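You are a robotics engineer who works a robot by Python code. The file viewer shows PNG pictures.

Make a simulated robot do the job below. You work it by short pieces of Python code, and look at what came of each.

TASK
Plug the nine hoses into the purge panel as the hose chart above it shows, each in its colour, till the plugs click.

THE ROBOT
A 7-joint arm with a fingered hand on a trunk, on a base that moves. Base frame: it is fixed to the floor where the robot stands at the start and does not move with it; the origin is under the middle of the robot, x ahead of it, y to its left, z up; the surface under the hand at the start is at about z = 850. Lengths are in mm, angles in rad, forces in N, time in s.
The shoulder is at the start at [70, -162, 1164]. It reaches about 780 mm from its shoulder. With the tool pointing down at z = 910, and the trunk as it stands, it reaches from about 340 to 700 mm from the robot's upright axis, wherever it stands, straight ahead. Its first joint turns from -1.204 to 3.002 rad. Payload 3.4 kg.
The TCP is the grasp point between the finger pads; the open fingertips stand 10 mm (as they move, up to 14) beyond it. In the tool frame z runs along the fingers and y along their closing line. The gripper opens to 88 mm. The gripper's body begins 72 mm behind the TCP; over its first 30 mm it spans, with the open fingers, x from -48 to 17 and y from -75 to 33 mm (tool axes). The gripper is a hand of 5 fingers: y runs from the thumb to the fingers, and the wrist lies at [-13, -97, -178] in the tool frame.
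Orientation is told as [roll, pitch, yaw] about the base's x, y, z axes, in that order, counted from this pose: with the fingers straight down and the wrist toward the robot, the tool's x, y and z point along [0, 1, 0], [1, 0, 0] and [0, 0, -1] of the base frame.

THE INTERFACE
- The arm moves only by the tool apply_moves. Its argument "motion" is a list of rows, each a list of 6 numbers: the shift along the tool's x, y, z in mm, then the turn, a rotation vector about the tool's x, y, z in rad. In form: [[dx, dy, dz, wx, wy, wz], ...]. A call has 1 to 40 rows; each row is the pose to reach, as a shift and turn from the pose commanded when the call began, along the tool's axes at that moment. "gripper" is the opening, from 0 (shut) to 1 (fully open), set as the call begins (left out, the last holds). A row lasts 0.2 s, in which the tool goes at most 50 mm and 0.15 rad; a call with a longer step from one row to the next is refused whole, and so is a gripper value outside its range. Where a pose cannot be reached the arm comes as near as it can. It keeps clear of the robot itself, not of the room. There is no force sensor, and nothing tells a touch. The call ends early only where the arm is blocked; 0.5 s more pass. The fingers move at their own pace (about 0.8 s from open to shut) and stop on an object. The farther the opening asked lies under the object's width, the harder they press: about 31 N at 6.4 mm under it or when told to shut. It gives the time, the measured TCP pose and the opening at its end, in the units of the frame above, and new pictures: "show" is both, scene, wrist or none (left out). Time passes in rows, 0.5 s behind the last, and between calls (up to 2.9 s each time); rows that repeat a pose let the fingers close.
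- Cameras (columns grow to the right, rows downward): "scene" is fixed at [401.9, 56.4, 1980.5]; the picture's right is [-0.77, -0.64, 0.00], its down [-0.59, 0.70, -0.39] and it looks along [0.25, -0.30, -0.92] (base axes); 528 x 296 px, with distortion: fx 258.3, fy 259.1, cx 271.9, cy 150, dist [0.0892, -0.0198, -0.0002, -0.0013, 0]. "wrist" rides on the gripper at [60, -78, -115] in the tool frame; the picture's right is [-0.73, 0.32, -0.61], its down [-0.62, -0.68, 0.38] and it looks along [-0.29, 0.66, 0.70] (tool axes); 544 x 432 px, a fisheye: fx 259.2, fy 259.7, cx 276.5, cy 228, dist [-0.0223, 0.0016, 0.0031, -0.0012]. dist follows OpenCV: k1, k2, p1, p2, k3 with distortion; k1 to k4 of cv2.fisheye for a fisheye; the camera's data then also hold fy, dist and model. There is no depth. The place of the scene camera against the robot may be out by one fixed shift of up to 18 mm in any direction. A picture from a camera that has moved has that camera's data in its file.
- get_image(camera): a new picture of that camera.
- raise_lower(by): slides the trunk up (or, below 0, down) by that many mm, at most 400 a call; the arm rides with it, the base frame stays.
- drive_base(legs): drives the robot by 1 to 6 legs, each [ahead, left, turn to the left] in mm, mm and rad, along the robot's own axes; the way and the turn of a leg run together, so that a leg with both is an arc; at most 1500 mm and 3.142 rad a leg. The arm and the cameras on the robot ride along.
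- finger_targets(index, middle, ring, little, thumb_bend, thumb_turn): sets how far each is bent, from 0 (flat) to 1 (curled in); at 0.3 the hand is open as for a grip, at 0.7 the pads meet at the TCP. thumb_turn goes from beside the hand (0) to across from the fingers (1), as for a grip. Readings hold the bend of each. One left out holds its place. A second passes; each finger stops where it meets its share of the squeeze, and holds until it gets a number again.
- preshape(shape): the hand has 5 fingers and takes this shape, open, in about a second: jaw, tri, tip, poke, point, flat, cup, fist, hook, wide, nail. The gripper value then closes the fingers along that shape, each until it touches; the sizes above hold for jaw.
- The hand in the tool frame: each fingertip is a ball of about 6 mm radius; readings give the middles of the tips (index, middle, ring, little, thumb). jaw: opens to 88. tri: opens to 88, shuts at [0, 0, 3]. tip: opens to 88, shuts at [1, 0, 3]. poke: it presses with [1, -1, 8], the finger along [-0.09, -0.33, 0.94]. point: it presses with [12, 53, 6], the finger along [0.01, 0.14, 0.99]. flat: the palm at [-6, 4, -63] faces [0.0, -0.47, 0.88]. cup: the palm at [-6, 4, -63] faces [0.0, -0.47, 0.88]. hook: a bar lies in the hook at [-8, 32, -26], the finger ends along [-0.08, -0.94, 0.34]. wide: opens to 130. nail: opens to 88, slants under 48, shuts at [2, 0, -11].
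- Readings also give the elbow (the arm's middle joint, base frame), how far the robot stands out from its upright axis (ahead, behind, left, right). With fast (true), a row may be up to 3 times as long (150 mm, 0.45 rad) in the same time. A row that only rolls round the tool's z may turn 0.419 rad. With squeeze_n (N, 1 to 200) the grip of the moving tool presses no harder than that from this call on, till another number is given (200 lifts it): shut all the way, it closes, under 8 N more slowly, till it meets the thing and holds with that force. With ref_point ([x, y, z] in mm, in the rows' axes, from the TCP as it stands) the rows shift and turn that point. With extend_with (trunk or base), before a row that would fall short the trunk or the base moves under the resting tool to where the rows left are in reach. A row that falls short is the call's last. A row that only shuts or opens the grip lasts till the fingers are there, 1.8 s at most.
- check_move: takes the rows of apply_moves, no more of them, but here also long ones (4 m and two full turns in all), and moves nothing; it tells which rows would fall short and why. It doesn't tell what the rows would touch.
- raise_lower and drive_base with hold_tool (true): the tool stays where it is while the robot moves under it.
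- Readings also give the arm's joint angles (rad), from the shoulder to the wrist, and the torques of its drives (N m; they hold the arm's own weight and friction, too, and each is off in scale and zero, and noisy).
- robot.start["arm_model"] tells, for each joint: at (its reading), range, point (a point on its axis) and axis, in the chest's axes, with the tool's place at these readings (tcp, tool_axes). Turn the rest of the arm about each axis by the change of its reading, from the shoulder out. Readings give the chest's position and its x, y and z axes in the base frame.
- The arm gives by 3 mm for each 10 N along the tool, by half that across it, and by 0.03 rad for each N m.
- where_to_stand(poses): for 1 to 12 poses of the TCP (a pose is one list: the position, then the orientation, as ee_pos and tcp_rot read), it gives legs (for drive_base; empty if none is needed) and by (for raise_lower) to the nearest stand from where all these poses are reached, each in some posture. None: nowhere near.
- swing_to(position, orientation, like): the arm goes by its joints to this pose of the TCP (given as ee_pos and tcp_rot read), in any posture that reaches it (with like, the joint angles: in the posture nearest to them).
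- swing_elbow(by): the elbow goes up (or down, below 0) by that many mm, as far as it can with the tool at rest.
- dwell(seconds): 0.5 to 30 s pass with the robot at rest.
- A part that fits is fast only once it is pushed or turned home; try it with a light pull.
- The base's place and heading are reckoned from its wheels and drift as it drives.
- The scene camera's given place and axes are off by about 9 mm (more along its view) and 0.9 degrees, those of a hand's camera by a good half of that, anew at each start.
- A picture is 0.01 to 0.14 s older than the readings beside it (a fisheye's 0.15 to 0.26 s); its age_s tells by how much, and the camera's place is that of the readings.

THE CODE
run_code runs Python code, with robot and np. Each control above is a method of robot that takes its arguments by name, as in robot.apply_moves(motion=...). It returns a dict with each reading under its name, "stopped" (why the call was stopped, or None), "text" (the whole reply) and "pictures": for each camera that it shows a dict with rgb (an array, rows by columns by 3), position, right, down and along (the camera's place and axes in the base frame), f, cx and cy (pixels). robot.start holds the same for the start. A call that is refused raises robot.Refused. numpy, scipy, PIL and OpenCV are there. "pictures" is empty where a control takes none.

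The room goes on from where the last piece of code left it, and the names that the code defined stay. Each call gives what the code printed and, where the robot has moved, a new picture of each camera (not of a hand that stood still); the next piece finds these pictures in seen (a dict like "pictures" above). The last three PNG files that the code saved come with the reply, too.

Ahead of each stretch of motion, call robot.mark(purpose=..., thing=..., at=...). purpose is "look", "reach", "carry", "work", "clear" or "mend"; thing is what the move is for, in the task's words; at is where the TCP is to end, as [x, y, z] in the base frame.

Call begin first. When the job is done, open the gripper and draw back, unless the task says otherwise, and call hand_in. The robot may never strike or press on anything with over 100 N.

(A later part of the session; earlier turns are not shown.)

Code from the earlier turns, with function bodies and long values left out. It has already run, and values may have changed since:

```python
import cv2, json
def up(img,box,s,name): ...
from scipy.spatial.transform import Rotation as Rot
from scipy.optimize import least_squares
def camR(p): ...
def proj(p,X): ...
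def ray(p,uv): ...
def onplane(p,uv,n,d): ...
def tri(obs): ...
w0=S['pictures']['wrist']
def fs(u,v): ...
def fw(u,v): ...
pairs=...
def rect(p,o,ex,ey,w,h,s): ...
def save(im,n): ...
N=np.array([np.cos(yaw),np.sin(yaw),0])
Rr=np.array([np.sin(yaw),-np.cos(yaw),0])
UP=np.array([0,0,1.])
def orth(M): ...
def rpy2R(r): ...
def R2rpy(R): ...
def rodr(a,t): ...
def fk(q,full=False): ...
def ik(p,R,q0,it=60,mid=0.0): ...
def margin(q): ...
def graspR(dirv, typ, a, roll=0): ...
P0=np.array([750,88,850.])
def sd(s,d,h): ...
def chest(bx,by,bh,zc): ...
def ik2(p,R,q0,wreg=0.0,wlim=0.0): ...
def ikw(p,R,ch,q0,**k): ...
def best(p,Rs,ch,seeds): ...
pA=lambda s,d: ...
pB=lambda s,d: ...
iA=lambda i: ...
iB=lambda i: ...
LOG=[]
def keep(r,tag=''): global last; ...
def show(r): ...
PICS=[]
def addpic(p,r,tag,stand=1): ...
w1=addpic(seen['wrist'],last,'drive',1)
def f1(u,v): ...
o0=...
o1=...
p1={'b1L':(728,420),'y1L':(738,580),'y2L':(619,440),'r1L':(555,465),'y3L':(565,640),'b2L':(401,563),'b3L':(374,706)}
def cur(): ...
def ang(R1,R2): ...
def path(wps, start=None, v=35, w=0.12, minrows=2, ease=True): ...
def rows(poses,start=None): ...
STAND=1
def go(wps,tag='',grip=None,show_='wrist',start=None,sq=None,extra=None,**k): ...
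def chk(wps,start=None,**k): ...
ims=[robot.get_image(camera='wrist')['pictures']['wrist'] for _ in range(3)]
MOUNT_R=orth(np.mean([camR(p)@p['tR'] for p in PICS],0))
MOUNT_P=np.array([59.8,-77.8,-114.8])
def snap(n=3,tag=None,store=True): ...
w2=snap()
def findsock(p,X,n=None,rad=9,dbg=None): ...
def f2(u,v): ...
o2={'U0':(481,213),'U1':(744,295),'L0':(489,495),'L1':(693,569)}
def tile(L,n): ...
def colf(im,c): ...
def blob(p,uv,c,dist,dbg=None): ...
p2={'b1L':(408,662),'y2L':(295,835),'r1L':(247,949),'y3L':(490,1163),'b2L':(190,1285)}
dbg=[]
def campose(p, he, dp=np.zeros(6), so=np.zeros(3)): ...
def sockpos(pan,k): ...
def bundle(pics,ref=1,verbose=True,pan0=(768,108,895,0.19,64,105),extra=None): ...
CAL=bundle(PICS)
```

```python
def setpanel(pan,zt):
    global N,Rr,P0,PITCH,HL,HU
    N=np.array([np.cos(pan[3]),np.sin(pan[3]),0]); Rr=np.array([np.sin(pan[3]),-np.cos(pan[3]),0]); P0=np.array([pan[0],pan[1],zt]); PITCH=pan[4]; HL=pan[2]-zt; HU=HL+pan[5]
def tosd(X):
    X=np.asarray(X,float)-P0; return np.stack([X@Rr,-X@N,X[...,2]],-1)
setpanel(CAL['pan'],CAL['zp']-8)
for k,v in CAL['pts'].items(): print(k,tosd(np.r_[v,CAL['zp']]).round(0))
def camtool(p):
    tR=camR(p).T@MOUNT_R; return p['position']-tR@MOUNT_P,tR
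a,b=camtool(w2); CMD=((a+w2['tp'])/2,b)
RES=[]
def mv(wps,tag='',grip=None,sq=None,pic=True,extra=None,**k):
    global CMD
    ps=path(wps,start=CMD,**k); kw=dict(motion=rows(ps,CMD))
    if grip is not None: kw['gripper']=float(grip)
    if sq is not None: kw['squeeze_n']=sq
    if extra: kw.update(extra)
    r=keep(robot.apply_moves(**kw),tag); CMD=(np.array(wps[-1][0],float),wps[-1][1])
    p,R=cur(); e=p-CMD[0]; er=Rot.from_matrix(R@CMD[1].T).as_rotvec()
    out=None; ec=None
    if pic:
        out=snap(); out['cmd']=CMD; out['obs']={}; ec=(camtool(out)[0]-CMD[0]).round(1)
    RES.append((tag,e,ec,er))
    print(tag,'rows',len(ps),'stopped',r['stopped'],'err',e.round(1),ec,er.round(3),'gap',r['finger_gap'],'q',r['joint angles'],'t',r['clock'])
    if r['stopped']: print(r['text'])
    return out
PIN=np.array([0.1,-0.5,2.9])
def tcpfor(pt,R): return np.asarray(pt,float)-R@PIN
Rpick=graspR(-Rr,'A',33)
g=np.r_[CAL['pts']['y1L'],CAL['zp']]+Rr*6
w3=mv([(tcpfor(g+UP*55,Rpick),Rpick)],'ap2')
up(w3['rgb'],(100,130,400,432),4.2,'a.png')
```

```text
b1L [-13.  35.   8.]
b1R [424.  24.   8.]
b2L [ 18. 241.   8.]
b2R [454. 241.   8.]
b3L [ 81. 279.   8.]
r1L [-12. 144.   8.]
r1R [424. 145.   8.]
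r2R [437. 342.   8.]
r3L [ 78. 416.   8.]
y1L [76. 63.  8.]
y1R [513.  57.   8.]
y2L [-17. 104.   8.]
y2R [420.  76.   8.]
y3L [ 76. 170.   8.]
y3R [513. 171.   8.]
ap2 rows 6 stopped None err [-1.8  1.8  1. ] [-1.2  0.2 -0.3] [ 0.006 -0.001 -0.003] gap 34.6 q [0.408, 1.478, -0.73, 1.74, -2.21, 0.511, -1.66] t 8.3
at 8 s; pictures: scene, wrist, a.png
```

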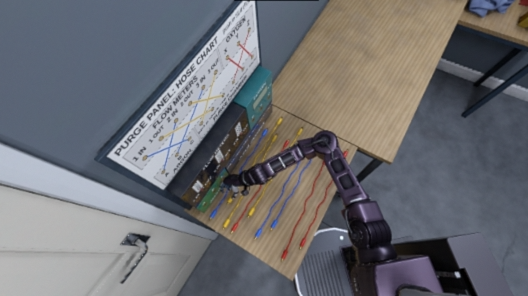

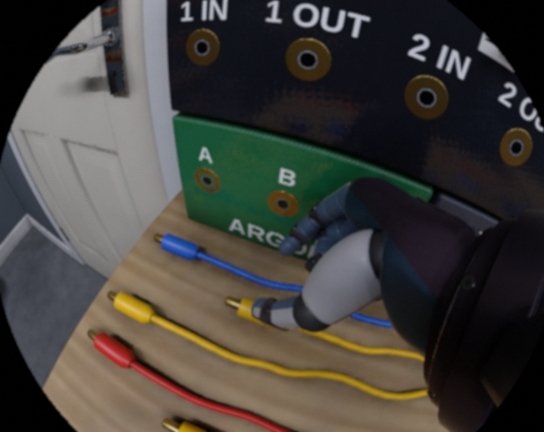

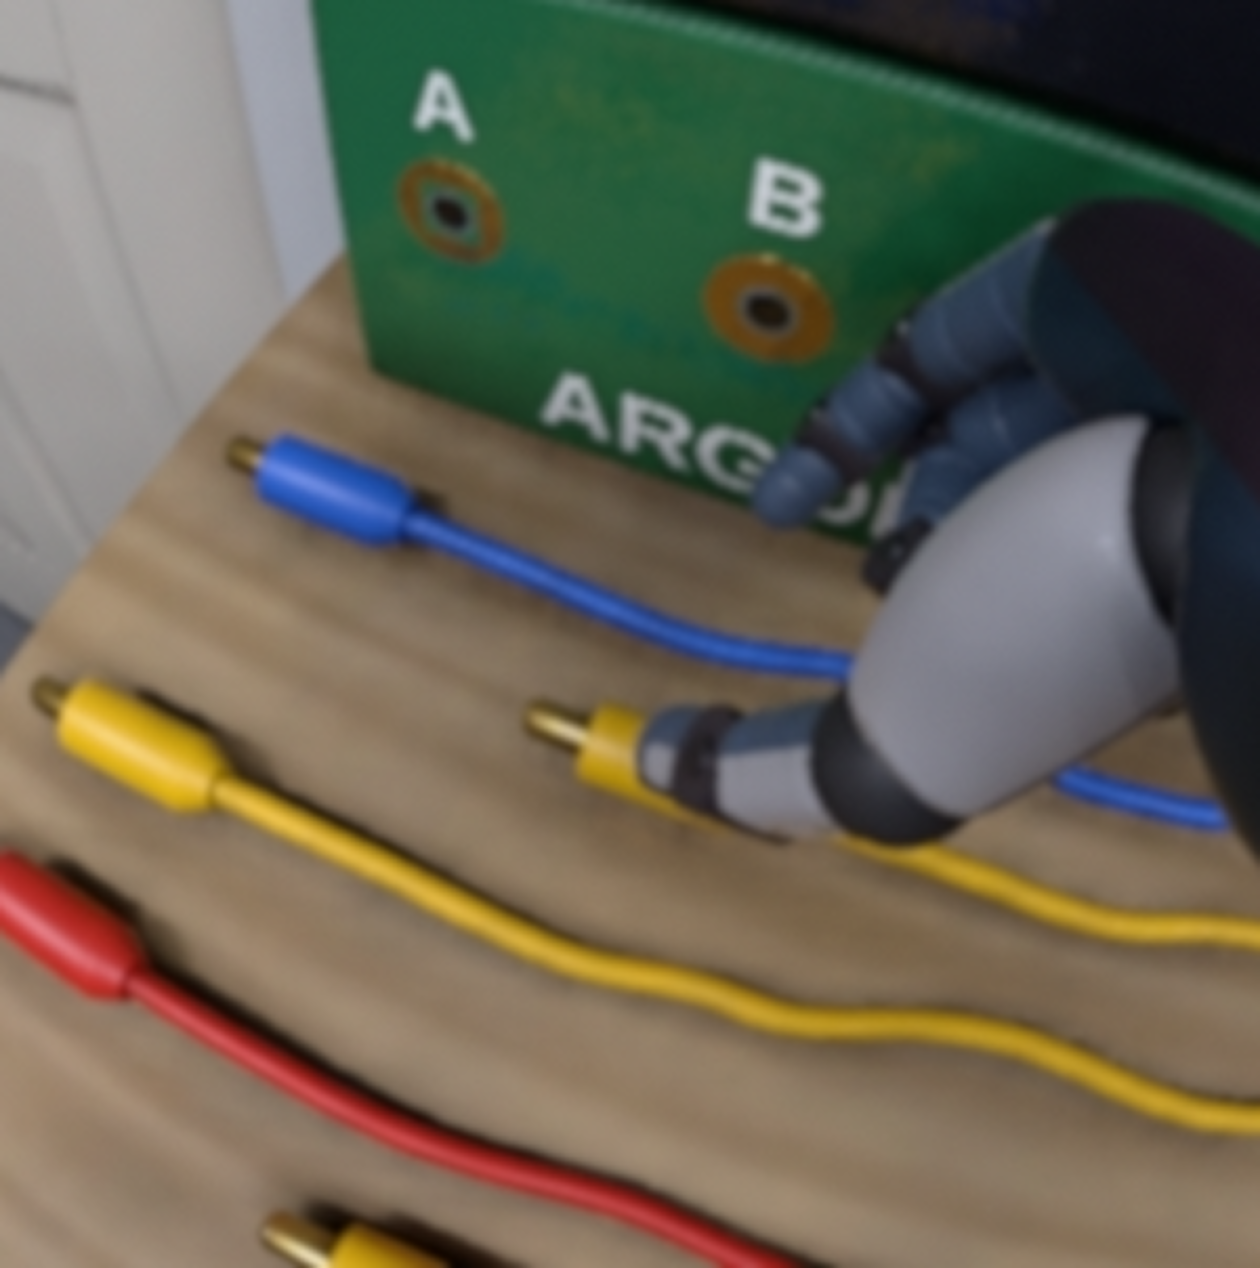

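```python
MODS=lambda k: (0 if int(k[1])<6 else 1) if k[0]=='U' else (2 if int(k[1])<3 else 3)
def sockpos(pan,k):
    x,y,z,yw,pitch,dh=pan[:6]; i=int(k[1]); n=np.array([np.cos(yw),np.sin(yw),0]); r=np.array([np.sin(yw),-np.cos(yw),0])
    off=np.r_[0,pan[6:9]][MODS(k)] if len(pan)>6 else 0
    return np.array([x,y,z])+r*pitch*i+UP*(dh if k[0]=='U' else 0)+n*off
def campose(p,he,dp=np.zeros(6),so=np.zeros(3)):
    tp,tR=camtool(p)
    tp=0.75*tp+0.25*p['tp'] if 'tp0' not in p else p['tp0']
    tp=tp+dp[:3]; tR=Rot.from_rotvec(dp[3:]).as_matrix()@tR
    Z=rodr(UP,so[2]); c=np.array([700,-100,0.]); tp=Z@(tp-c)+c+np.r_[so[:2],0]; tR=Z@tR
    Rc=MOUNT_R@Rot.from_rotvec(he[3:]).as_matrix().T@tR.T
    q=dict(p); q['position']=tp+tR@(MOUNT_P+he[:3]); q['right'],q['down'],q['along']=Rc; q['tp']=tp; q['tR']=tR
    return q
def bundle(pics,ref=1,verbose=True,extra=None):
    pics=[p for p in pics if p.get('obs')]
    names=sorted({k for p in pics for k in p['obs'] if k[0] in 'byr'}); stands=sorted({p['stand'] for p in pics}-{ref})
    pts0=[]
    for k in names:
        p=[p for p in pics if k in p['obs']][-1]; pts0.append(onplane(p,p['obs'][k],UP,850)[0][:2])
    pan0=np.r_[CAL['pan'],0,0,0][:9]
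    x0=np.r_[CAL['he'],pan0,CAL['zp'],np.zeros(3*len(stands)),np.zeros(6*len(pics)),np.ravel(pts0)]
    a=16; b=a+3*len(stands); c=b+6*len(pics)
    def un(x): return x[:6],x[6:15],x[15],dict(zip(stands,x[a:b].reshape(-1,3))),x[b:c].reshape(-1,6),dict(zip(names,x[c:].reshape(-1,2)))
    def res(x,det=False):
        he,pan,zp,so,dp,pts=un(x); out=[he[:3]/3.0,he[3:]/0.005,pan[6:9]/5,[(zp-850)/30]]; D=[]
        for s in so.values(): out.append(s/[10,10,0.015])
        for p,d in zip(pics,dp):
            out.append(d/[.7,.7,.7,.0015,.0015,.0015]); q=campose(p,he,d,so.get(p['stand'],np.zeros(3)))
            ks=list(p['obs']); X=np.array([sockpos(pan,k) if k[0] in 'UL' else np.r_[pts[k],zp] for k in ks])
            e=proj(q,X)-np.array([p['obs'][k] for k in ks]); sg=np.array([0.25 if k[0] in 'UL' else 0.7 for k in ks])
            out.append((e/sg[:,None]).ravel()); D.append((p['tag'],len(ks),round(float(np.sqrt((e**2).mean())),2),d[:3].round(1),(d[3:]*1000).round(1)))
        if extra: out.append(extra(he))
        return D if det else np.concatenate(out)
    r=least_squares(res,x0,loss='soft_l1',f_scale=2,x_scale='jac',max_nfev=25); cov=np.linalg.inv(r.jac.T@r.jac); sg=np.sqrt(np.diag(cov))
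    he,pan,zp,so,dp,pts=un(r.x)
    if verbose:
        print('he',he[:3].round(1),(he[3:]*1000).round(1),'+-',sg[:3].round(1),(sg[3:6]*1000).round(1)); print('pan',pan.round(3),'+-',sg[6:15].round(2)); print('plug z',zp.round(1),sg[15].round(1),'stands',so)
        if verbose>1:
            for d in res(r.x,True): print(*d)
    for p,d in zip(pics,dp): p['dp']=d
    return dict(he=he,pan=pan,zp=zp,so=so,pts=pts,dp=dp)
def cc(p): return campose(p,CAL['he'],p.get('dp',np.zeros(6)),CAL['so'].get(p['stand'],np.zeros(3)))
def socks(p,keys,rad=6,thr=0.6,dbg=None):
    q=cc(p)
    for k in keys:
        uv,sc=findsock(q,sockpos(CAL['pan'],k),rad=rad,dbg=dbg)
        if uv is not None and sc>thr: p['obs'][k]=uv
        print(k,round(sc,2),None if uv is None else (uv-proj(q,sockpos(CAL['pan'],k))[0]).round(1),end='; ')
    print()
dbg=[]; socks(w3,['U0','U1','U2','U3','L0','L1'],rad=8,dbg=dbg)
q=cc(w3)
for k in ['b1L','y2L','r1L']:
    X=np.r_[CAL['pts'][k],CAL['zp']]; w3['obs'][k]=blob(q,proj(q,X)[0],k[0],np.linalg.norm(X-q['position']))
CAL=bundle(PICS,verbose=2)
save(tile(dbg,6),'a.png')
```

```text
U0 0.83 [ 0.9 -0.9]; U1 0.84 [4.5 0.2]; U2 0.8 [7.5 2.1]; U3 0.8 [7.1 4.8]; L0 0.75 [1.3 2.2]; L1 0.92 [2.2 3.3]; 
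he [ 1.8 -1.1  0.9] [ 4.6 -3.8 10.8] +- [1.5 2.2 2.5] [2.6 1.3 4.8]
pan [750.954 100.099 903.058   0.18   64.227 105.204   0.523   0.143   1.031] +- [2.42 1.61 2.62 0.01 0.26 0.55 0.75 0.48 0.58]
plug z 848.6 2.9 stands {0: array([-3.293,  9.935,  0.008])}
start 33 0.17 [-0.   0.   0.4] [ 0.4 -0.6  0.1]
drive 15 0.26 [-0.2 -0.2 -0.3] [ 0.4  0.4 -1. ]
ap1 9 0.43 [-0.3 -0.6 -0.5] [-0.4  0.6 -1. ]
ap2 9 0.57 [0.5 0.8 0.3] [-1.2 -0.1  1.9]
at 8 s; pictures: a.png
```

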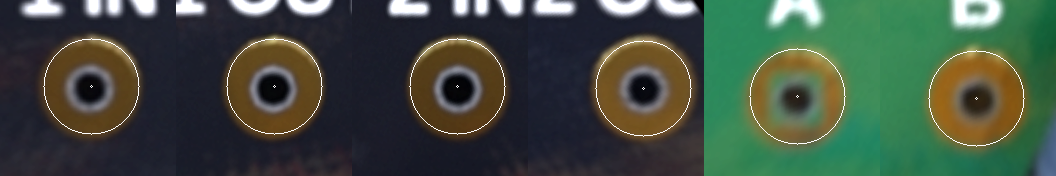

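```python
_fs=findsock
def findsock(p,X,n=None,rad=9,dbg=None):
    uv,sc=_fs(p,X,rad=rad)
    if uv is None: return None,0
    X=onplane(p,uv,N,N@X)[0]; s=6.0; H=14
    im=rect(p,X-Rr*H+UP*H,Rr,-UP,2*H,2*H,s).astype(np.float32); f=im@np.array([.3,.59,.11],np.float32)
    k=int(7.5*s); yy,xx=np.mgrid[-k:k+1,-k:k+1]; rr=np.hypot(xx,yy)/s
    T=cv2.GaussianBlur((rr>3.4).astype(np.float32),(0,0),1.0*s)
    c=int(H*s); w=int(3*s); m=cv2.matchTemplate(f[c-k-w:c+k+w+1,c-k-w:c+k+w+1],T,cv2.TM_CCOEFF_NORMED)
    j,i=np.unravel_index(m.argmax(),m.shape)
    if min(i,j)==0 or i==2*w or j==2*w: return None,0
    di=0.5*(m[j,i-1]-m[j,i+1])/(m[j,i-1]-2*m[j,i]+m[j,i+1]); dj=0.5*(m[j-1,i]-m[j+1,i])/(m[j-1,i]-2*m[j,i]+m[j+1,i])
    u=(i+di-w)/s; v=(j+dj-w)/s
    if dbg is not None:
        d=np.clip(im*1.5,0,255).astype(np.uint8).copy(); cc_=(int(round(c+u*s)),int(round(c+v*s))); cv2.circle(d,cc_,int(12*s),(255,255,255),1); cv2.circle(d,cc_,1,(255,255,255),1); dbg.append(cv2.resize(d,(112,112),interpolation=cv2.INTER_AREA))
    return proj(p,X+Rr*u-UP*v)[0],min(sc,float(m[j,i]))
setpanel(CAL['pan'],CAL['zp']-8)
for p in PICS:
    if p.get('obs'): socks(p,[k for k in p['obs'] if k[0] in 'UL'],thr=0.4)
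CAL=bundle(PICS,verbose=2)
def resid(p):
    q=cc(p)
    print(p['tag'],{k:(proj(q,sockpos(CAL['pan'],k) if k[0] in 'UL' else np.r_[CAL['pts'][k],CAL['zp']])[0]-v).round(1).tolist() for k,v in p['obs'].items()})
for p in PICS[2:]: resid(p)
```

```text
U0 0.86 [-0.2  0.3]; U1 0.89 [-0.2  0.1]; U2 0.9 [-0.2  0.1]; U3 0.9 [0. 0.]; U4 0.92 [-0.  -0.1]; U5 0.89 [-0.1  0. ]; U6 0.83 [-0.   0.1]; U7 0.82 [0.2 0.2]; U8 0.8 [0.1 0.3]; L0 0.79 [-0.1  0.3]; L1 0.8 [-0.1  0.4]; L2 0.82 [-0.1  0.2]; L3 0.81 [-0.1  0.4]; L4 0.84 [-0.3  0.4]; L5 0.83 [-0.2  0.4]; L6 0.81 [-0.3  0.4]; L7 0.8 [-0.2  0.4]; L8 0.78 [0.2 0.5]; 
U0 0.92 [-0. -0.]; U3 0.89 [-0.1  0.2]; U4 0.89 [-0.1  0.2]; L0 0.82 [-0.1 -0.4]; L1 0.84 [-0.3 -0.3]; L3 0.78 [-0.7  0.2]; L4 0.76 [-0.5  0.2]; L5 0.73 [-0.7  0.2]; 
U0 0.92 [-0.2  0.5]; U1 0.93 [-0.2  0.2]; L0 0.74 [0.  0.2]; L1 0.91 [-0.2  0.1]; 
U0 0.76 [-0.5  1.1]; U1 0.78 [-0.3  1.1]; U2 0.71 [-0.1  0.9]; U3 0.89 [-0.1  0.7]; L0 0.8 [-0.   0.8]; L1 0.95 [-0.1  0.7]; 
he [ 1.2 -0.6  0.4] [ 6.6 -3.  11.3] +- [1.5 2.1 2.5] [2.6 1.3 4.9]
pan [751.537 100.03  901.568   0.18   64.482 105.89   -0.124   0.273  -0.047] +- [2.39 1.6  2.58 0.01 0.26 0.55 0.74 0.48 0.58]
plug z 848.7 2.8 stands {0: array([-3.409,  9.148,  0.008])}
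start 33 0.16 [-0.   0.   0.5] [ 0.8 -1.   0.1]
drive 15 0.28 [-0.1 -0.1 -0.4] [-0.4  0.2 -0.6]
ap1 9 0.38 [-0.2 -0.7 -0.4] [ 0.1  0.5 -1.2]
ap2 9 0.56 [0.4 0.8 0.3] [-1.4  0.2  1.6]
drive {'U0': [-0.1, -0.0], 'U3': [-0.0, -0.0], 'U4': [-0.1, -0.1], 'L0': [-0.0, 0.2], 'L1': [0.1, 0.2], 'L3': [0.0, -0.0], 'L4': [-0.1, 0.0], 'L5': [0.1, 0.1], 'b1L': [-0.2, -0.2], 'y1L': [0.1, -0.0], 'y2L': [0.5, -0.7], 'r1L': [0.5, -0.9], 'y3L': [0.1, 0.1], 'b2L': [-0.2, -0.2], 'b3L': [-0.2, -0.0]}
ap1 {'U0': [-0.0, -0.1], 'U1': [0.0, 0.1], 'L0': [0.0, 0.1], 'L1': [0.2, 0.1], 'b1L': [-0.1, 0.1], 'y2L': [-0.3, -1.0], 'r1L': [-0.2, -1.0], 'y3L': [-0.3, 0.1], 'b2L': [0.1, 0.1]}
ap2 {'U0': [0.1, -0.2], 'U1': [-0.1, -0.1], 'U2': [-0.2, -0.0], 'U3': [-0.1, 0.1], 'L0': [0.1, -0.0], 'L1': [0.0, 0.0], 'b1L': [0.4, -0.1], 'y2L': [0.2, 1.6], 'r1L': [0.2, 1.7]}
at 8 s; pictures: none, as the robot has not moved
```

```python
from scipy.ndimage import map_coordinates, gaussian_filter
PL=dict(rb=8.0,Lb=30.0,Lc=6.0,rh=3.2,rp=3.0,Lp=13.0)
def linf(im,c):
    im=im.astype(np.float32); R_,G_,B_=im[...,0],im[...,1],im[...,2]
    if c=='b': return B_-R_
    if c=='r': return R_-1.15*G_
    if c=='y': return 0.5*(R_+G_)-1.45*B_
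def silh(q,F,d,pl=None,n=12):
    # silhouette samples of the body: F front face centre, d direction of the pin; returns 3D points, outward 3D dirs, kind
    pl=pl or PL; c=q['position']-F; cp=c-d*(c@d); D=np.linalg.norm(cp); e1=cp/D; e2=np.cross(d,e1); r=pl['rb']
    ca=r/D; sa=np.sqrt(1-ca*ca); P=[];O=[];K=[]
    for sg in (1,-1):
        o=e1*ca+e2*sa*sg
        for t in np.linspace(1.5,pl['Lb']-1.5,n): P.append(F-d*t+o*r); O.append(o); K.append(0)
    front=c@d>0
    for th in np.radians([-68,-58,-48,-38,38,48,58,68]):
        o=e1*np.cos(th)*(-1 if front else 1)+e2*np.sin(th)
        if not front: o=-e1*np.cos(th)+e2*np.sin(th)
        else: o=-e1*np.cos(th)+e2*np.sin(th)
        P.append(F+o*r) if front else P.append(F+(e1*np.cos(th)+e2*np.sin(th))*r*0+ (e1*np.cos(th)+e2*np.sin(th))*r) 
        O.append(d); K.append(1)
    return np.array(P),np.array(O),np.array(K)
def draw(q,F,d,s=8,half=45,pts=None,ctr=None,pl=None,extra=None,outline=True):
    pl=pl or PL; c=proj(q,F-d*10)[0] if ctr is None else ctr; x0,y0=c-half
    M=np.array([[s,0,-s*x0],[0,s,-s*y0]],np.float32); im=cv2.warpAffine(q['rgb'],M,(int(2*half*s),int(2*half*s)),flags=cv2.INTER_CUBIC)
    e1=np.cross(d,[0.1,0.2,0.97]); e1/=np.linalg.norm(e1); e2=np.cross(d,e1); th=np.linspace(0,2*np.pi,48)
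    ring=lambda t,r:F+d*t+r*(np.outer(np.cos(th),e1)+np.outer(np.sin(th),e2))
    Z=lambda X:((proj(q,X)-[x0,y0])*s).round().astype(np.int32)
    if outline:
        h=cv2.convexHull(Z(np.vstack([ring(0,pl['rb']),ring(-pl['Lb'],pl['rb']),ring(-pl['Lb']-pl['Lc'],pl['rh'])]))); cv2.polylines(im,[h],True,(255,255,255),1)
        h=cv2.convexHull(Z(np.vstack([ring(0,pl['rp'])]+[ring(pl['Lp']-pl['rp']+pl['rp']*np.sin(a),pl['rp']*np.cos(a)) for a in (0,.5,1,1.5)]))); cv2.polylines(im,[h],True,(0,255,0),1)
    if pts is not None:
        for u in ((pts-[x0,y0])*s).round().astype(int): cv2.circle(im,tuple(int(x) for x in u),2,(255,0,255),-1)
    if extra is not None:
        for u in Z(extra): cv2.drawMarker(im,tuple(int(x) for x in u),(0,255,255),cv2.MARKER_CROSS,12,1)
    return im
q=cc(w3); ims=[]
for k in ['b1L','y2L','r1L','y1L']:
    X=np.r_[CAL['pts'][k],CAL['zp']]; ims.append(draw(q,X-Rr*17,-Rr,s=8,half=38))
save(tile(ims,2),'a.png')
```

```text
at 8 s; pictures: a.png
```

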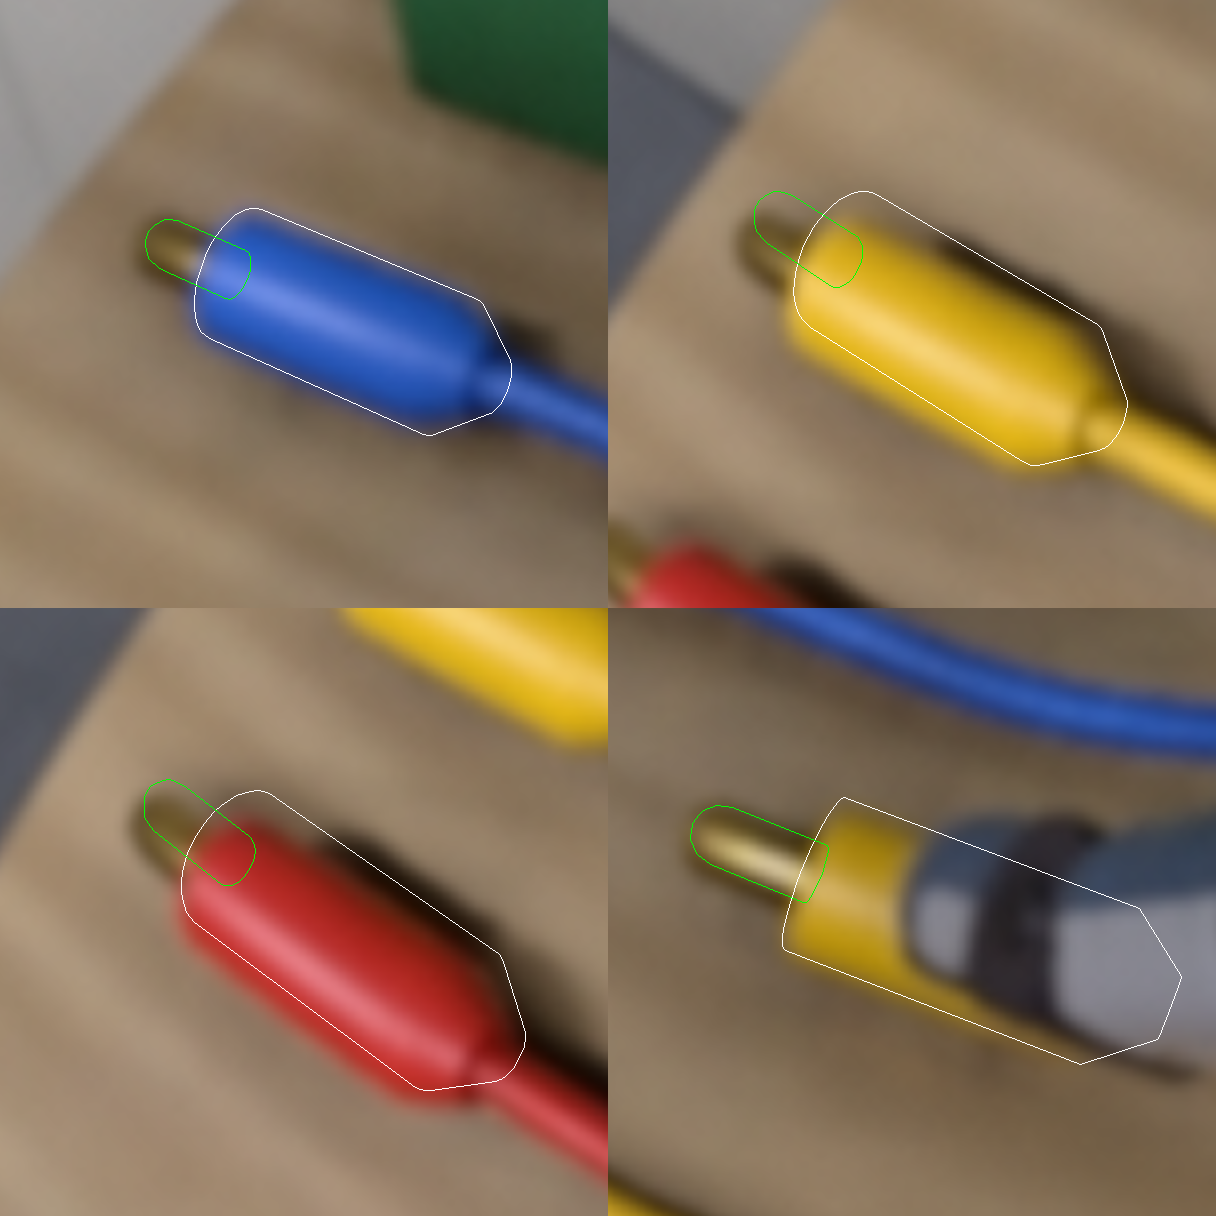

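```python
PL=dict(rb=7.5,Lb=28.5,Lc=5.5,rh=4.0,rp=3.2,Lp=14.0)
_th=np.linspace(0,2*np.pi,40,endpoint=False)
def hull(q,F,d,pl):
    e1=np.cross(d,[0.1,0.2,0.97]); e1/=np.linalg.norm(e1); e2=np.cross(d,e1); C=np.outer(np.cos(_th),e1)+np.outer(np.sin(_th),e2)
    rb=pl['rb']
    return proj(q,np.vstack([F+(rb-0.6)*C,F-d*0.8+rb*C,F-d*pl['Lb']+rb*C,F-d*(pl['Lb']+pl['Lc'])+pl['rh']*C]))
def fingerocc(q,uv,extra=2.0):
    # True where pixel rays pass close to the thumb or index (capsules from the tip backwards)
    v=ray(q,uv); occ=np.zeros(len(v),bool)
    for i,dirv in ((4,np.array([0,-0.62,-0.78])),(0,np.array([0.1,0.62,-0.78]))):
        for t,r in ((0,6),(4,6.5),(8,7.5),(13,8.5),(19,9),(26,10),(34,11),(44,13)):
            X=q['tp']+q['tR']@(q['tips'][i]+dirv*t); w=X-q['position']
            occ|=np.linalg.norm(np.cross(v,w),axis=1)<r+extra
    return occ
def edges(q,f,F,d,pl,srch=3.0,occ=True,tmax=None):
    H=hull(q,F,d,pl); h=cv2.convexHull(H.astype(np.float32))[:,0,:].astype(float); h=np.vstack([h,h[:1]])
    L=np.r_[0,np.cumsum(np.linalg.norm(np.diff(h,axis=0),axis=1))]; t=np.arange(0,L[-1],1.0)
    at=lambda t:np.c_[np.interp(t%L[-1],L,h[:,0]),np.interp(t%L[-1],L,h[:,1])]
    P=at(t); T=at(t+.7)-at(t-.7); T/=np.linalg.norm(T,axis=1)[:,None]; Nn=np.c_[T[:,1],-T[:,0]]
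    if np.mean(np.sum((P-P.mean(0))*Nn,1))<0: Nn=-Nn
    v=ray(q,P); w=F-q['position']; nn=np.cross(v,d); nn/=np.linalg.norm(nn,axis=1)[:,None]; off=np.abs(nn@w)
    m2=np.cross(nn,v); ta=-(m2@w)/(m2@d)
    ok=(off>4.6)&(ta>-(tmax or 99))
    if occ: ok&=~fingerocc(q,P)
    ok&=(P[:,0]>4)&(P[:,0]<539)&(P[:,1]>4)&(P[:,1]<427)
    P,Nn=P[ok],Nn[ok]; s=np.arange(-srch-1.5,srch+1.51,0.25)
    G=P[:,None,:]+Nn[:,None,:]*s[None,:,None]; pr=map_coordinates(f,[G[...,1],G[...,0]],order=3,mode='nearest',prefilter=False)
    g=-(pr[:,8:]-pr[:,:-8]); sg=s[4:-4]; j=g.argmax(1); out=[]
    for i in range(len(P)):
        if 0<j[i]<len(sg)-1 and g[i,j[i]]>12 and pr[i,j[i]]>45:
            a,b,c=g[i,j[i]-1:j[i]+2]; e=sg[j[i]]+0.25*0.5*(a-c)/(a-2*b+c-1e-9); out.append(np.r_[P[i]+Nn[i]*e,Nn[i]])
    return np.array(out).reshape(-1,4)
def eres(q,E,F,d,pl):
    H=hull(q,F,d,pl); return (H@E[:,2:].T).max(0)-np.sum(E[:,:2]*E[:,2:],1)
def fitplug(q,c,model,x0,prior,srch=(5,3,2,2),occ=True,tmax=None):
    f=gaussian_filter(linf(q['rgb'],c),0.4); x=np.array(x0,float)
    for s in srch:
        F,d,pl=model(x); E=edges(q,f,F,d,pl,s,occ,tmax)
        if len(E)<6: return x,E,9,None
        r=least_squares(lambda x:np.r_[eres(q,E,*model(x))/0.5,prior(x)],x,loss='cauchy',f_scale=1.5,diff_step=None,x_scale='jac'); x=r.x
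    e=eres(q,E,*model(x))
    return x,E,float(np.median(np.abs(e))),np.sqrt(np.diag(np.linalg.pinv(r.jac.T@r.jac)))
def ontable(q,c,F0,d0,z=None,free=False,**k):
    z=CAL['zp'] if z is None else z; y0=np.arctan2(d0[1],d0[0])
    def model(x):
        pl=dict(PL,rb=x[3],Lb=x[4]) if free else dict(PL,rb=x[3])
        return np.array([x[0],x[1],z]),np.array([np.cos(x[2]),np.sin(x[2]),0]),pl
    x0=[F0[0],F0[1],y0,PL['rb'],PL['Lb']]
    x,E,e,sg=fitplug(q,c,model,x0,lambda x:(x-x0)/[15,15,0.5,0.5,2 if free else .1],**k)
    return (*model(x),E,e,sg)
ims=[]; PT={}
for p in PICS:
    if not p.get('obs'): continue
    q=cc(p)
    for k in [k for k in p['obs'] if k[0] in 'byr']+(['y1L'] if p is w3 else []):
        d0=-Rr if k[2]=='L' else Rr; X=np.r_[CAL['pts'][k],CAL['zp']]
        F,d,pl,E,e,sg=ontable(q,k[0],X+d0*17,d0,free=p is w3,srch=(3,2,2))
        if p is w3 or k in('y2L',): ims.append(draw(q,F,d,s=5,half=38,pts=E[:,:2],pl=pl)); print(p['tag'],k,F.round(1),round(np.degrees(np.arctan2(d@N,d@d0)),1),round(pl['rb'],2),round(pl['Lb'],1),len(E),round(e,2))
        if len(E)>12 and not(p is w3 and k=='y1L'): p['obs'][k]=proj(q,F-d*17)[0]
        PT[k]=(F,d)
save(tile(ims,4),'a.png')
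CAL=bundle(PICS,verbose=2)
for p in PICS[2:]: resid(p)
```

```text
start y2L [642.6 114.5 848.7] -2.0 7.44 28.5 28 0.1
drive y2L [641.8 113.1 848.7] -4.3 7.56 28.5 40 0.04
ap1 y2L [641.8 113.6 848.7] -3.7 7.37 28.5 52 0.14
ap2 b1L [710.5 122.9 848.7] -1.4 7.4 28.9 76 0.12
ap2 y2L [641.3 114.  848.7] -2.8 7.27 28.5 82 0.07
ap2 r1L [604.3 102.7 848.7] 0.1 7.41 28.6 89 0.12
ap2 y1L [699.2  30.  848.7] 0.9 7.26 28.4 20 0.08
he [ 1.4 -0.9  0.7] [ 6.3 -3.  10. ] +- [1.5 2.2 2.5] [2.6 1.2 4.7]
pan [751.101 100.334 901.79    0.181  64.412 105.654  -0.063   0.256  -0.091] +- [2.4  1.61 2.6  0.01 0.26 0.55 0.74 0.48 0.58]
plug z 850.6 2.8 stands {0: array([-2.982,  9.143,  0.008])}
start 33 0.1 [-0.   0.   0.4] [ 0.9 -0.9  0.1]
drive 15 0.1 [-0.1 -0.1 -0.4] [-0.5  0.2 -0.3]
ap1 9 0.08 [-0.4 -0.9 -0.3] [-0.2  0.5 -0.5]
ap2 9 0.09 [0.5 1.  0.3] [-1.1  0.2  0.5]
drive {'U0': [-0.1, -0.1], 'U3': [-0.1, -0.1], 'U4': [-0.1, -0.1], 'L0': [0.0, 0.2], 'L1': [0.2, 0.2], 'L3': [0.0, -0.1], 'L4': [-0.1, 0.0], 'L5': [0.1, 0.1], 'b1L': [-0.1, -0.2], 'y1L': [0.0, 0.1], 'y2L': [-0.0, -0.1], 'r1L': [0.1, -0.1], 'y3L': [-0.1, -0.1], 'b2L': [-0.1, 0.0], 'b3L': [-0.2, 0.0]}
ap1 {'U0': [0.0, -0.1], 'U1': [-0.0, 0.1], 'L0': [-0.0, 0.0], 'L1': [0.1, 0.1], 'b1L': [-0.1, 0.0], 'y2L': [-0.2, -0.0], 'r1L': [-0.1, -0.0], 'y3L': [0.0, 0.1], 'b2L': [-0.0, 0.0]}
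ap2 {'U0': [0.0, -0.1], 'U1': [-0.1, -0.1], 'U2': [-0.1, -0.0], 'U3': [-0.1, -0.0], 'L0': [0.1, 0.1], 'L1': [0.1, 0.1], 'b1L': [0.2, 0.0], 'y2L': [0.1, 0.1], 'r1L': [0.1, 0.1]}
at 8 s; pictures: a.png
```

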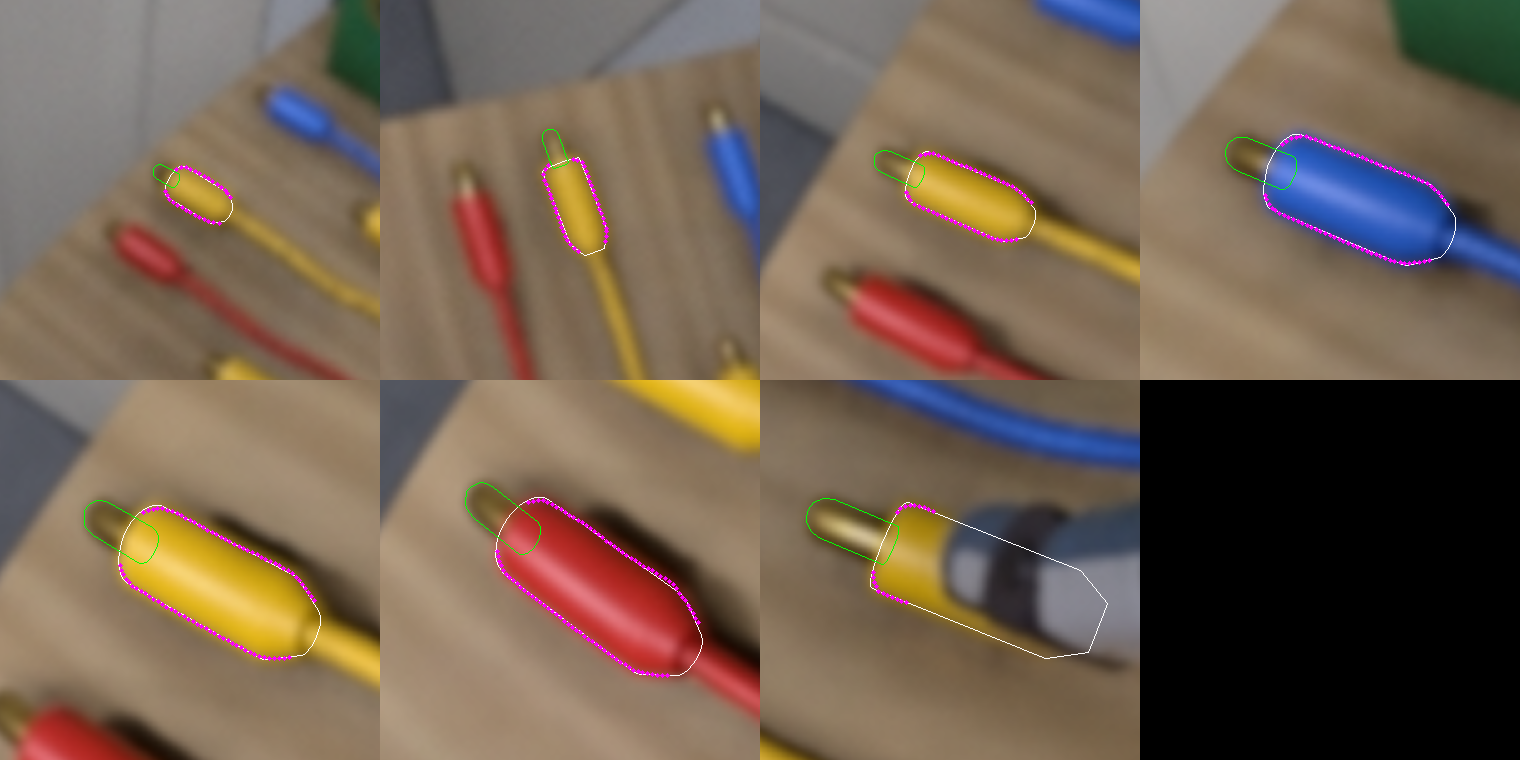

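```python
def tipsoverlay(q,s=7,box=(225,195,345,375)):
    x0,y0,x1,y1=box; M=np.array([[s,0,-s*x0],[0,s,-s*y0]],np.float32); im=cv2.warpAffine(q['rgb'],M,((x1-x0)*s,(y1-y0)*s),flags=cv2.INTER_CUBIC)
    im=np.clip(im*1.4,0,255).astype(np.uint8)
    for i in (0,4):
        X=q['tp']+q['tR']@q['tips'][i]; v=X-q['position']; e1=np.cross(v,UP); e1/=np.linalg.norm(e1); e2=np.cross(v,e1); e2/=np.linalg.norm(e2)
        C=X+6*(np.outer(np.cos(_th),e1)+np.outer(np.sin(_th),e2)); cv2.polylines(im,[((proj(q,C)-[x0,y0])*s).round().astype(np.int32)],True,(255,255,0),1)
    return im
save(np.hstack([tipsoverlay(cc(PICS[1]),6),tipsoverlay(cc(w3),6)]),'a.png')
print(w3['tips'])
```

```text
[[  0.4  22.8   2.9]
 [ -7.3  -2.8 -40.6]
 [-20.4  -5.9 -45.7]
 [-30.7  -6.8 -52.6]
 [ -0.2 -24.1   2.7]]
at 8 s; pictures: a.png
```

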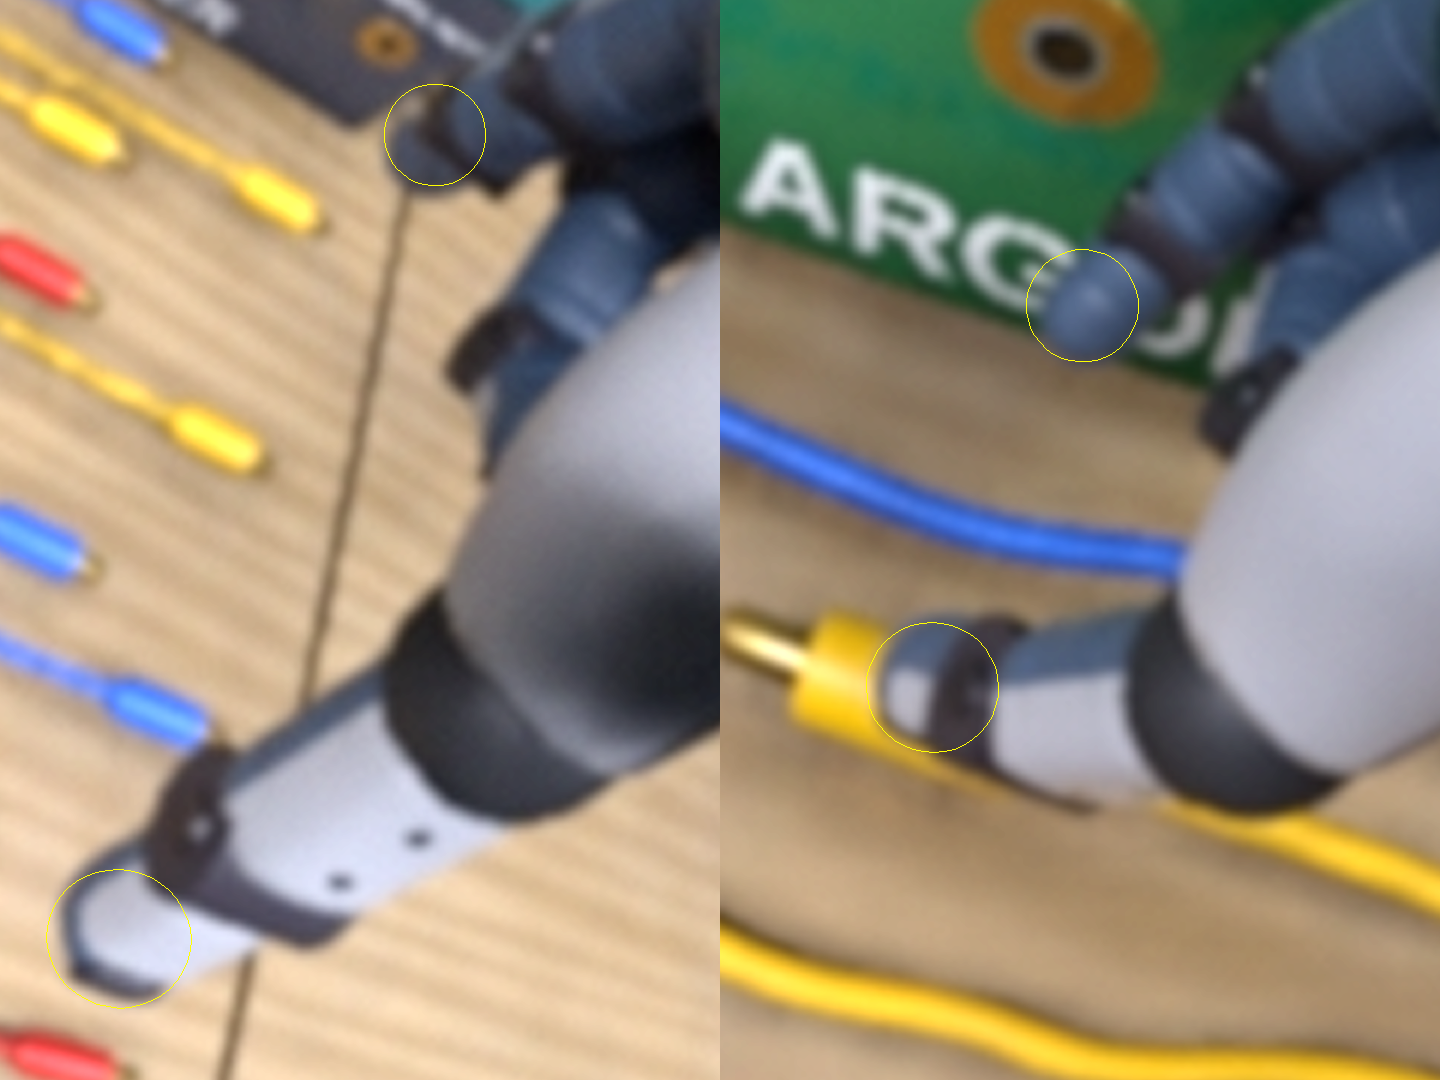

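```python
setpanel(CAL['pan'],CAL['zp']-7.4); PL['rb']=7.4
q=cc(w3); F,d,pl,E,e,sg=ontable(q,'y',PT['y1L'][0],PT['y1L'][1]); print(F,d,np.r_[CAL['pts']['y1L'],CAL['zp']]-Rr*17)
print('tool est - cmd',q['tp']-CMD[0],Rot.from_matrix(q['tR']@CMD[1].T).as_rotvec())
d=-Rr; g=F-d*21+UP*0.3
Rpick=graspR(d,'A',33)
robot.mark(purpose='reach',thing='yellow hose, left plug',at=[float(x) for x in tcpfor(g,Rpick)])
off=q['tp']-CMD[0]
w4=mv([(tcpfor(g,Rpick)-0.5*off,Rpick)],'down',v=20)
print(last['fingertips'],last['joint torques'],LOG[-2][1]['joint torques'])
socks(w4,['U0','U1','U2','L0','L1'])
q=cc(w4); F4,d4,pl,E,e,sg=ontable(q,'y',F,d); print(F4,d4,pl['rb'],len(E),e)
save(draw(q,F4,d4,s=7,half=65,pts=E[:,:2]),'a.png')
```

```text
[698.704  30.118 850.602] [-0.133  0.991  0.   ] [698.659  30.    850.602]
tool est - cmd [-0.794  1.655  0.289] [ 0.005 -0.002  0.   ]
down rows 5 stopped None err [0.4 0.5 8.7] [ 1.  -1.2  8.2] [ 0.016 -0.02  -0.009] gap 35.7 q [0.312, 1.41, -0.728, 1.689, -2.426, 0.436, -1.503] t 9.8
[[1.3, 23.3, 2.7], [-7.3, -2.8, -40.6], [-20.4, -5.9, -45.7], [-30.7, -6.8, -52.6], [-0.2, -24.1, 2.7]] [-1.03, 6.22, -0.43, 0.7, 0.35, 1.43, -0.29] [6.63, 11.58, 5.59, 0.74, -0.33, -0.14, -0.03]
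U0 0.28 [1.  7.3]; U1 0.29 [1.7 5.6]; U2 0.89 [2.  1.5]; L0 0.8 [1.7 0.3]; L1 0.95 [1.4 0.9]; 
[698.473  29.599 850.602] [-0.173  0.985  0.   ] 7.3776034026949295 117 0.09187255197593913
at 10 s; pictures: scene, wrist, a.png
```

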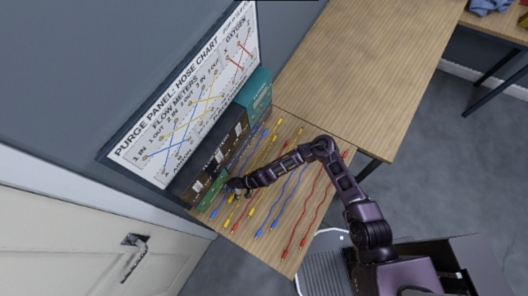

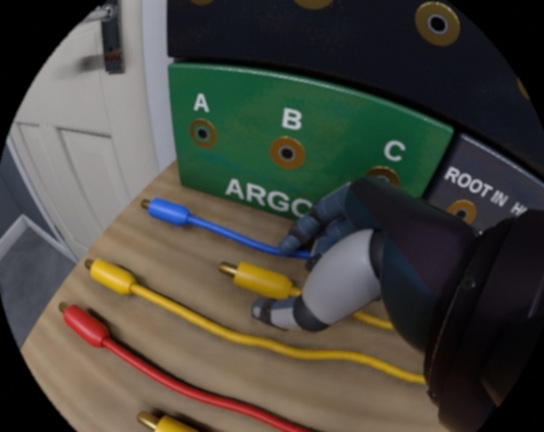

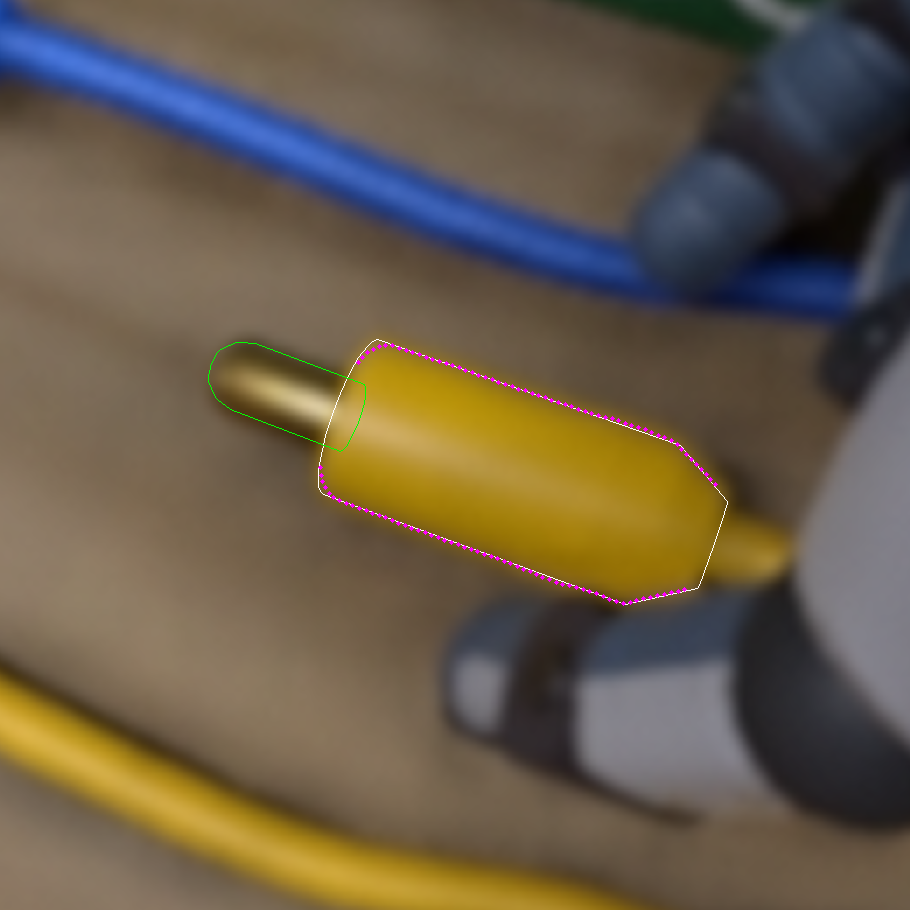

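```python
for k in ('U0','U1'): w4['obs'].pop(k,None)
for k in ['b1L','y2L','r1L','y1L']:
    Fk,dk,pl,E,e,sg=ontable(q,k[0],*PT[k]); w4['obs'][k]=proj(q,Fk-dk*17)[0]; PT[k]=(Fk,dk); print(k,Fk.round(1),len(E),round(e,2),round(pl['rb'],2))
CAL=bundle(PICS,verbose=2); q=cc(w4); setpanel(CAL['pan'],CAL['zp']-7.4)
def wrench(r,r0):
    qq=np.array(r['joint angles']); p,R,ps,ax=fk(qq,True); C=np.array(r['chest axes']).T
    J=np.vstack([np.cross(ax,p-ps).T/1000,ax.T]); dt=np.array(r['joint torques'])-np.array(r0['joint torques'])
    W=np.diag(1/np.array([1,1,.7,.7,.15,.1,.05]))
    w=np.linalg.lstsq(np.vstack([W@J.T,np.diag([0,0,0,1,1,1])]),np.r_[-W@dt,np.zeros(6)],rcond=None)[0]
    return C@w[:3],R.T@w[:3],R.T@w[3:]
print(wrench(last,LOG[-2][1]))
print('tips s,d,h',tosd(q['tp']+q['tips']@q['tR'].T).round(1))
hp=onplane(q,[(240,239),(260,247),(280,252),(300,254),(308,255)],UP,P0[2]+3.3); print(tosd(hp).round(1))
hp=onplane(q,[(200,320),(240,339),(270,347),(300,354)],UP,P0[2]+3.3); print(tosd(hp).round(1))
print(tosd(PT['y1L'][0]))
```

```text
b1L [709.9 120.8 850.6] 84 0.08 7.46
y2L [642.3 112.7 850.6] 92 0.1 7.1
r1L [605.7 101.8 850.6] 101 0.17 7.3
y1L [698.3  29.6 850.6] 118 0.07 7.36
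he [ 1.6 -1.1  0.9] [ 5.9 -3.6 10.6] +- [1.5 2.1 2.5] [2.5 1.1 4.6]
pan [751.158 100.145 901.343   0.18   64.462 105.916  -0.007   0.423   0.142] +- [2.29 1.55 2.48 0.01 0.21 0.44 0.74 0.45 0.55]
plug z 850.4 2.6 stands {0: array([-3.329,  8.89 ,  0.007])}
start 33 0.11 [-0.   0.   0.5] [ 1.1 -0.9  0.1]
drive 15 0.11 [-0.1 -0.2 -0.4] [-0.3  0.3 -0.6]
ap1 9 0.13 [-0.3 -1.1 -0.4] [-0.1  0.5 -0.9]
ap2 9 0.14 [0.7 0.7 0.1] [-0.7  0.1 -0.1]
down 7 0.23 [-0.2  0.4  0.1] [-0.9 -0.2  1.3]
(array([ 1.046, -2.375, 15.876]), array([  6.662,   0.963, -14.61 ]), array([-0.362,  0.143, -0.186]))
tips s,d,h [[ 81.1  39.4  17.6]
 [112.1  66.4  48.3]
 [125.8  69.5  45.3]
 [138.2  70.5  45.3]
 [ 82.1  86.8  15.7]]
[[48.3 36.1  3.3]
 [64.  37.1  3.3]
 [78.3 35.8  3.3]
 [91.9 32.   3.3]
 [97.4 30.6  3.3]]
[[ 50.6 102.1   3.3]
 [ 76.4 103.5   3.3]
 [ 93.7 101.8   3.3]
 [110.9 100.3   3.3]]
[60.011 64.632  7.625]
at 10 s; pictures: none, as the robot has not moved
```

```python
robot.mark(purpose='mend',thing='yellow hose, left plug',at=[float(x) for x in CMD[0]+UP*3])
c0=CMD[0].copy(); sh=-N*1.0
w5=mv([(c0+UP*11+sh,Rpick),(c0+UP*3.0+sh,Rpick)],'down2',grip=0.26,v=6,minrows=5,ease=False)
print(last['fingertips'],last['joint torques'],wrench(last,LOG[-3][1]))
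socks(w5,['U2','L0','L1'])
q=cc(w5); F4,d4,pl,E,e,sg=ontable(q,'y',*PT['y1L']); print(F4,d4,pl['rb'],len(E),e)
print('tips s,d,h',tosd(q['tp']+q['tips']@q['tR'].T).round(1)[[0,4]],tosd(F4))
save(draw(q,F4,d4,s=7,half=65,pts=E[:,:2]),'a.png')
```

```text
down2 rows 5 stopped None err [-0.1 -0.9  6.7] [0.2 0.9 4.6] [ 0.007 -0.007 -0.009] gap 24.7 q [0.318, 1.414, -0.731, 1.696, -2.405, 0.449, -1.513] t 11.4
[[0.8, 16.5, 2.7], [-6.6, -3.2, -39.1], [-20.1, -6.1, -46.9], [-30.7, -6.8, -52.6], [-0.1, -19.3, 2.1]] [1.95, 9.67, 2.04, 0.07, -0.06, 0.86, -0.17] (array([0.773, 1.893, 8.613]), array([ 6.174,  1.163, -6.236]), array([-0.032, -0.251,  0.061]))
U2 0.89 [-0.2  1.1]; L0 0.79 [-0.3  0.2]; L1 0.94 [-0.2  0.3]; 
[703.679  30.867 850.376] [-0.157  0.988  0.   ] 7.764037354383484 94 0.11574714761334803
tips s,d,h [[80.6 47.6 16.7]
 [81.5 83.4 16.3]] [59.687 59.086  7.4  ]
at 11 s; pictures: scene, wrist, a.png
```

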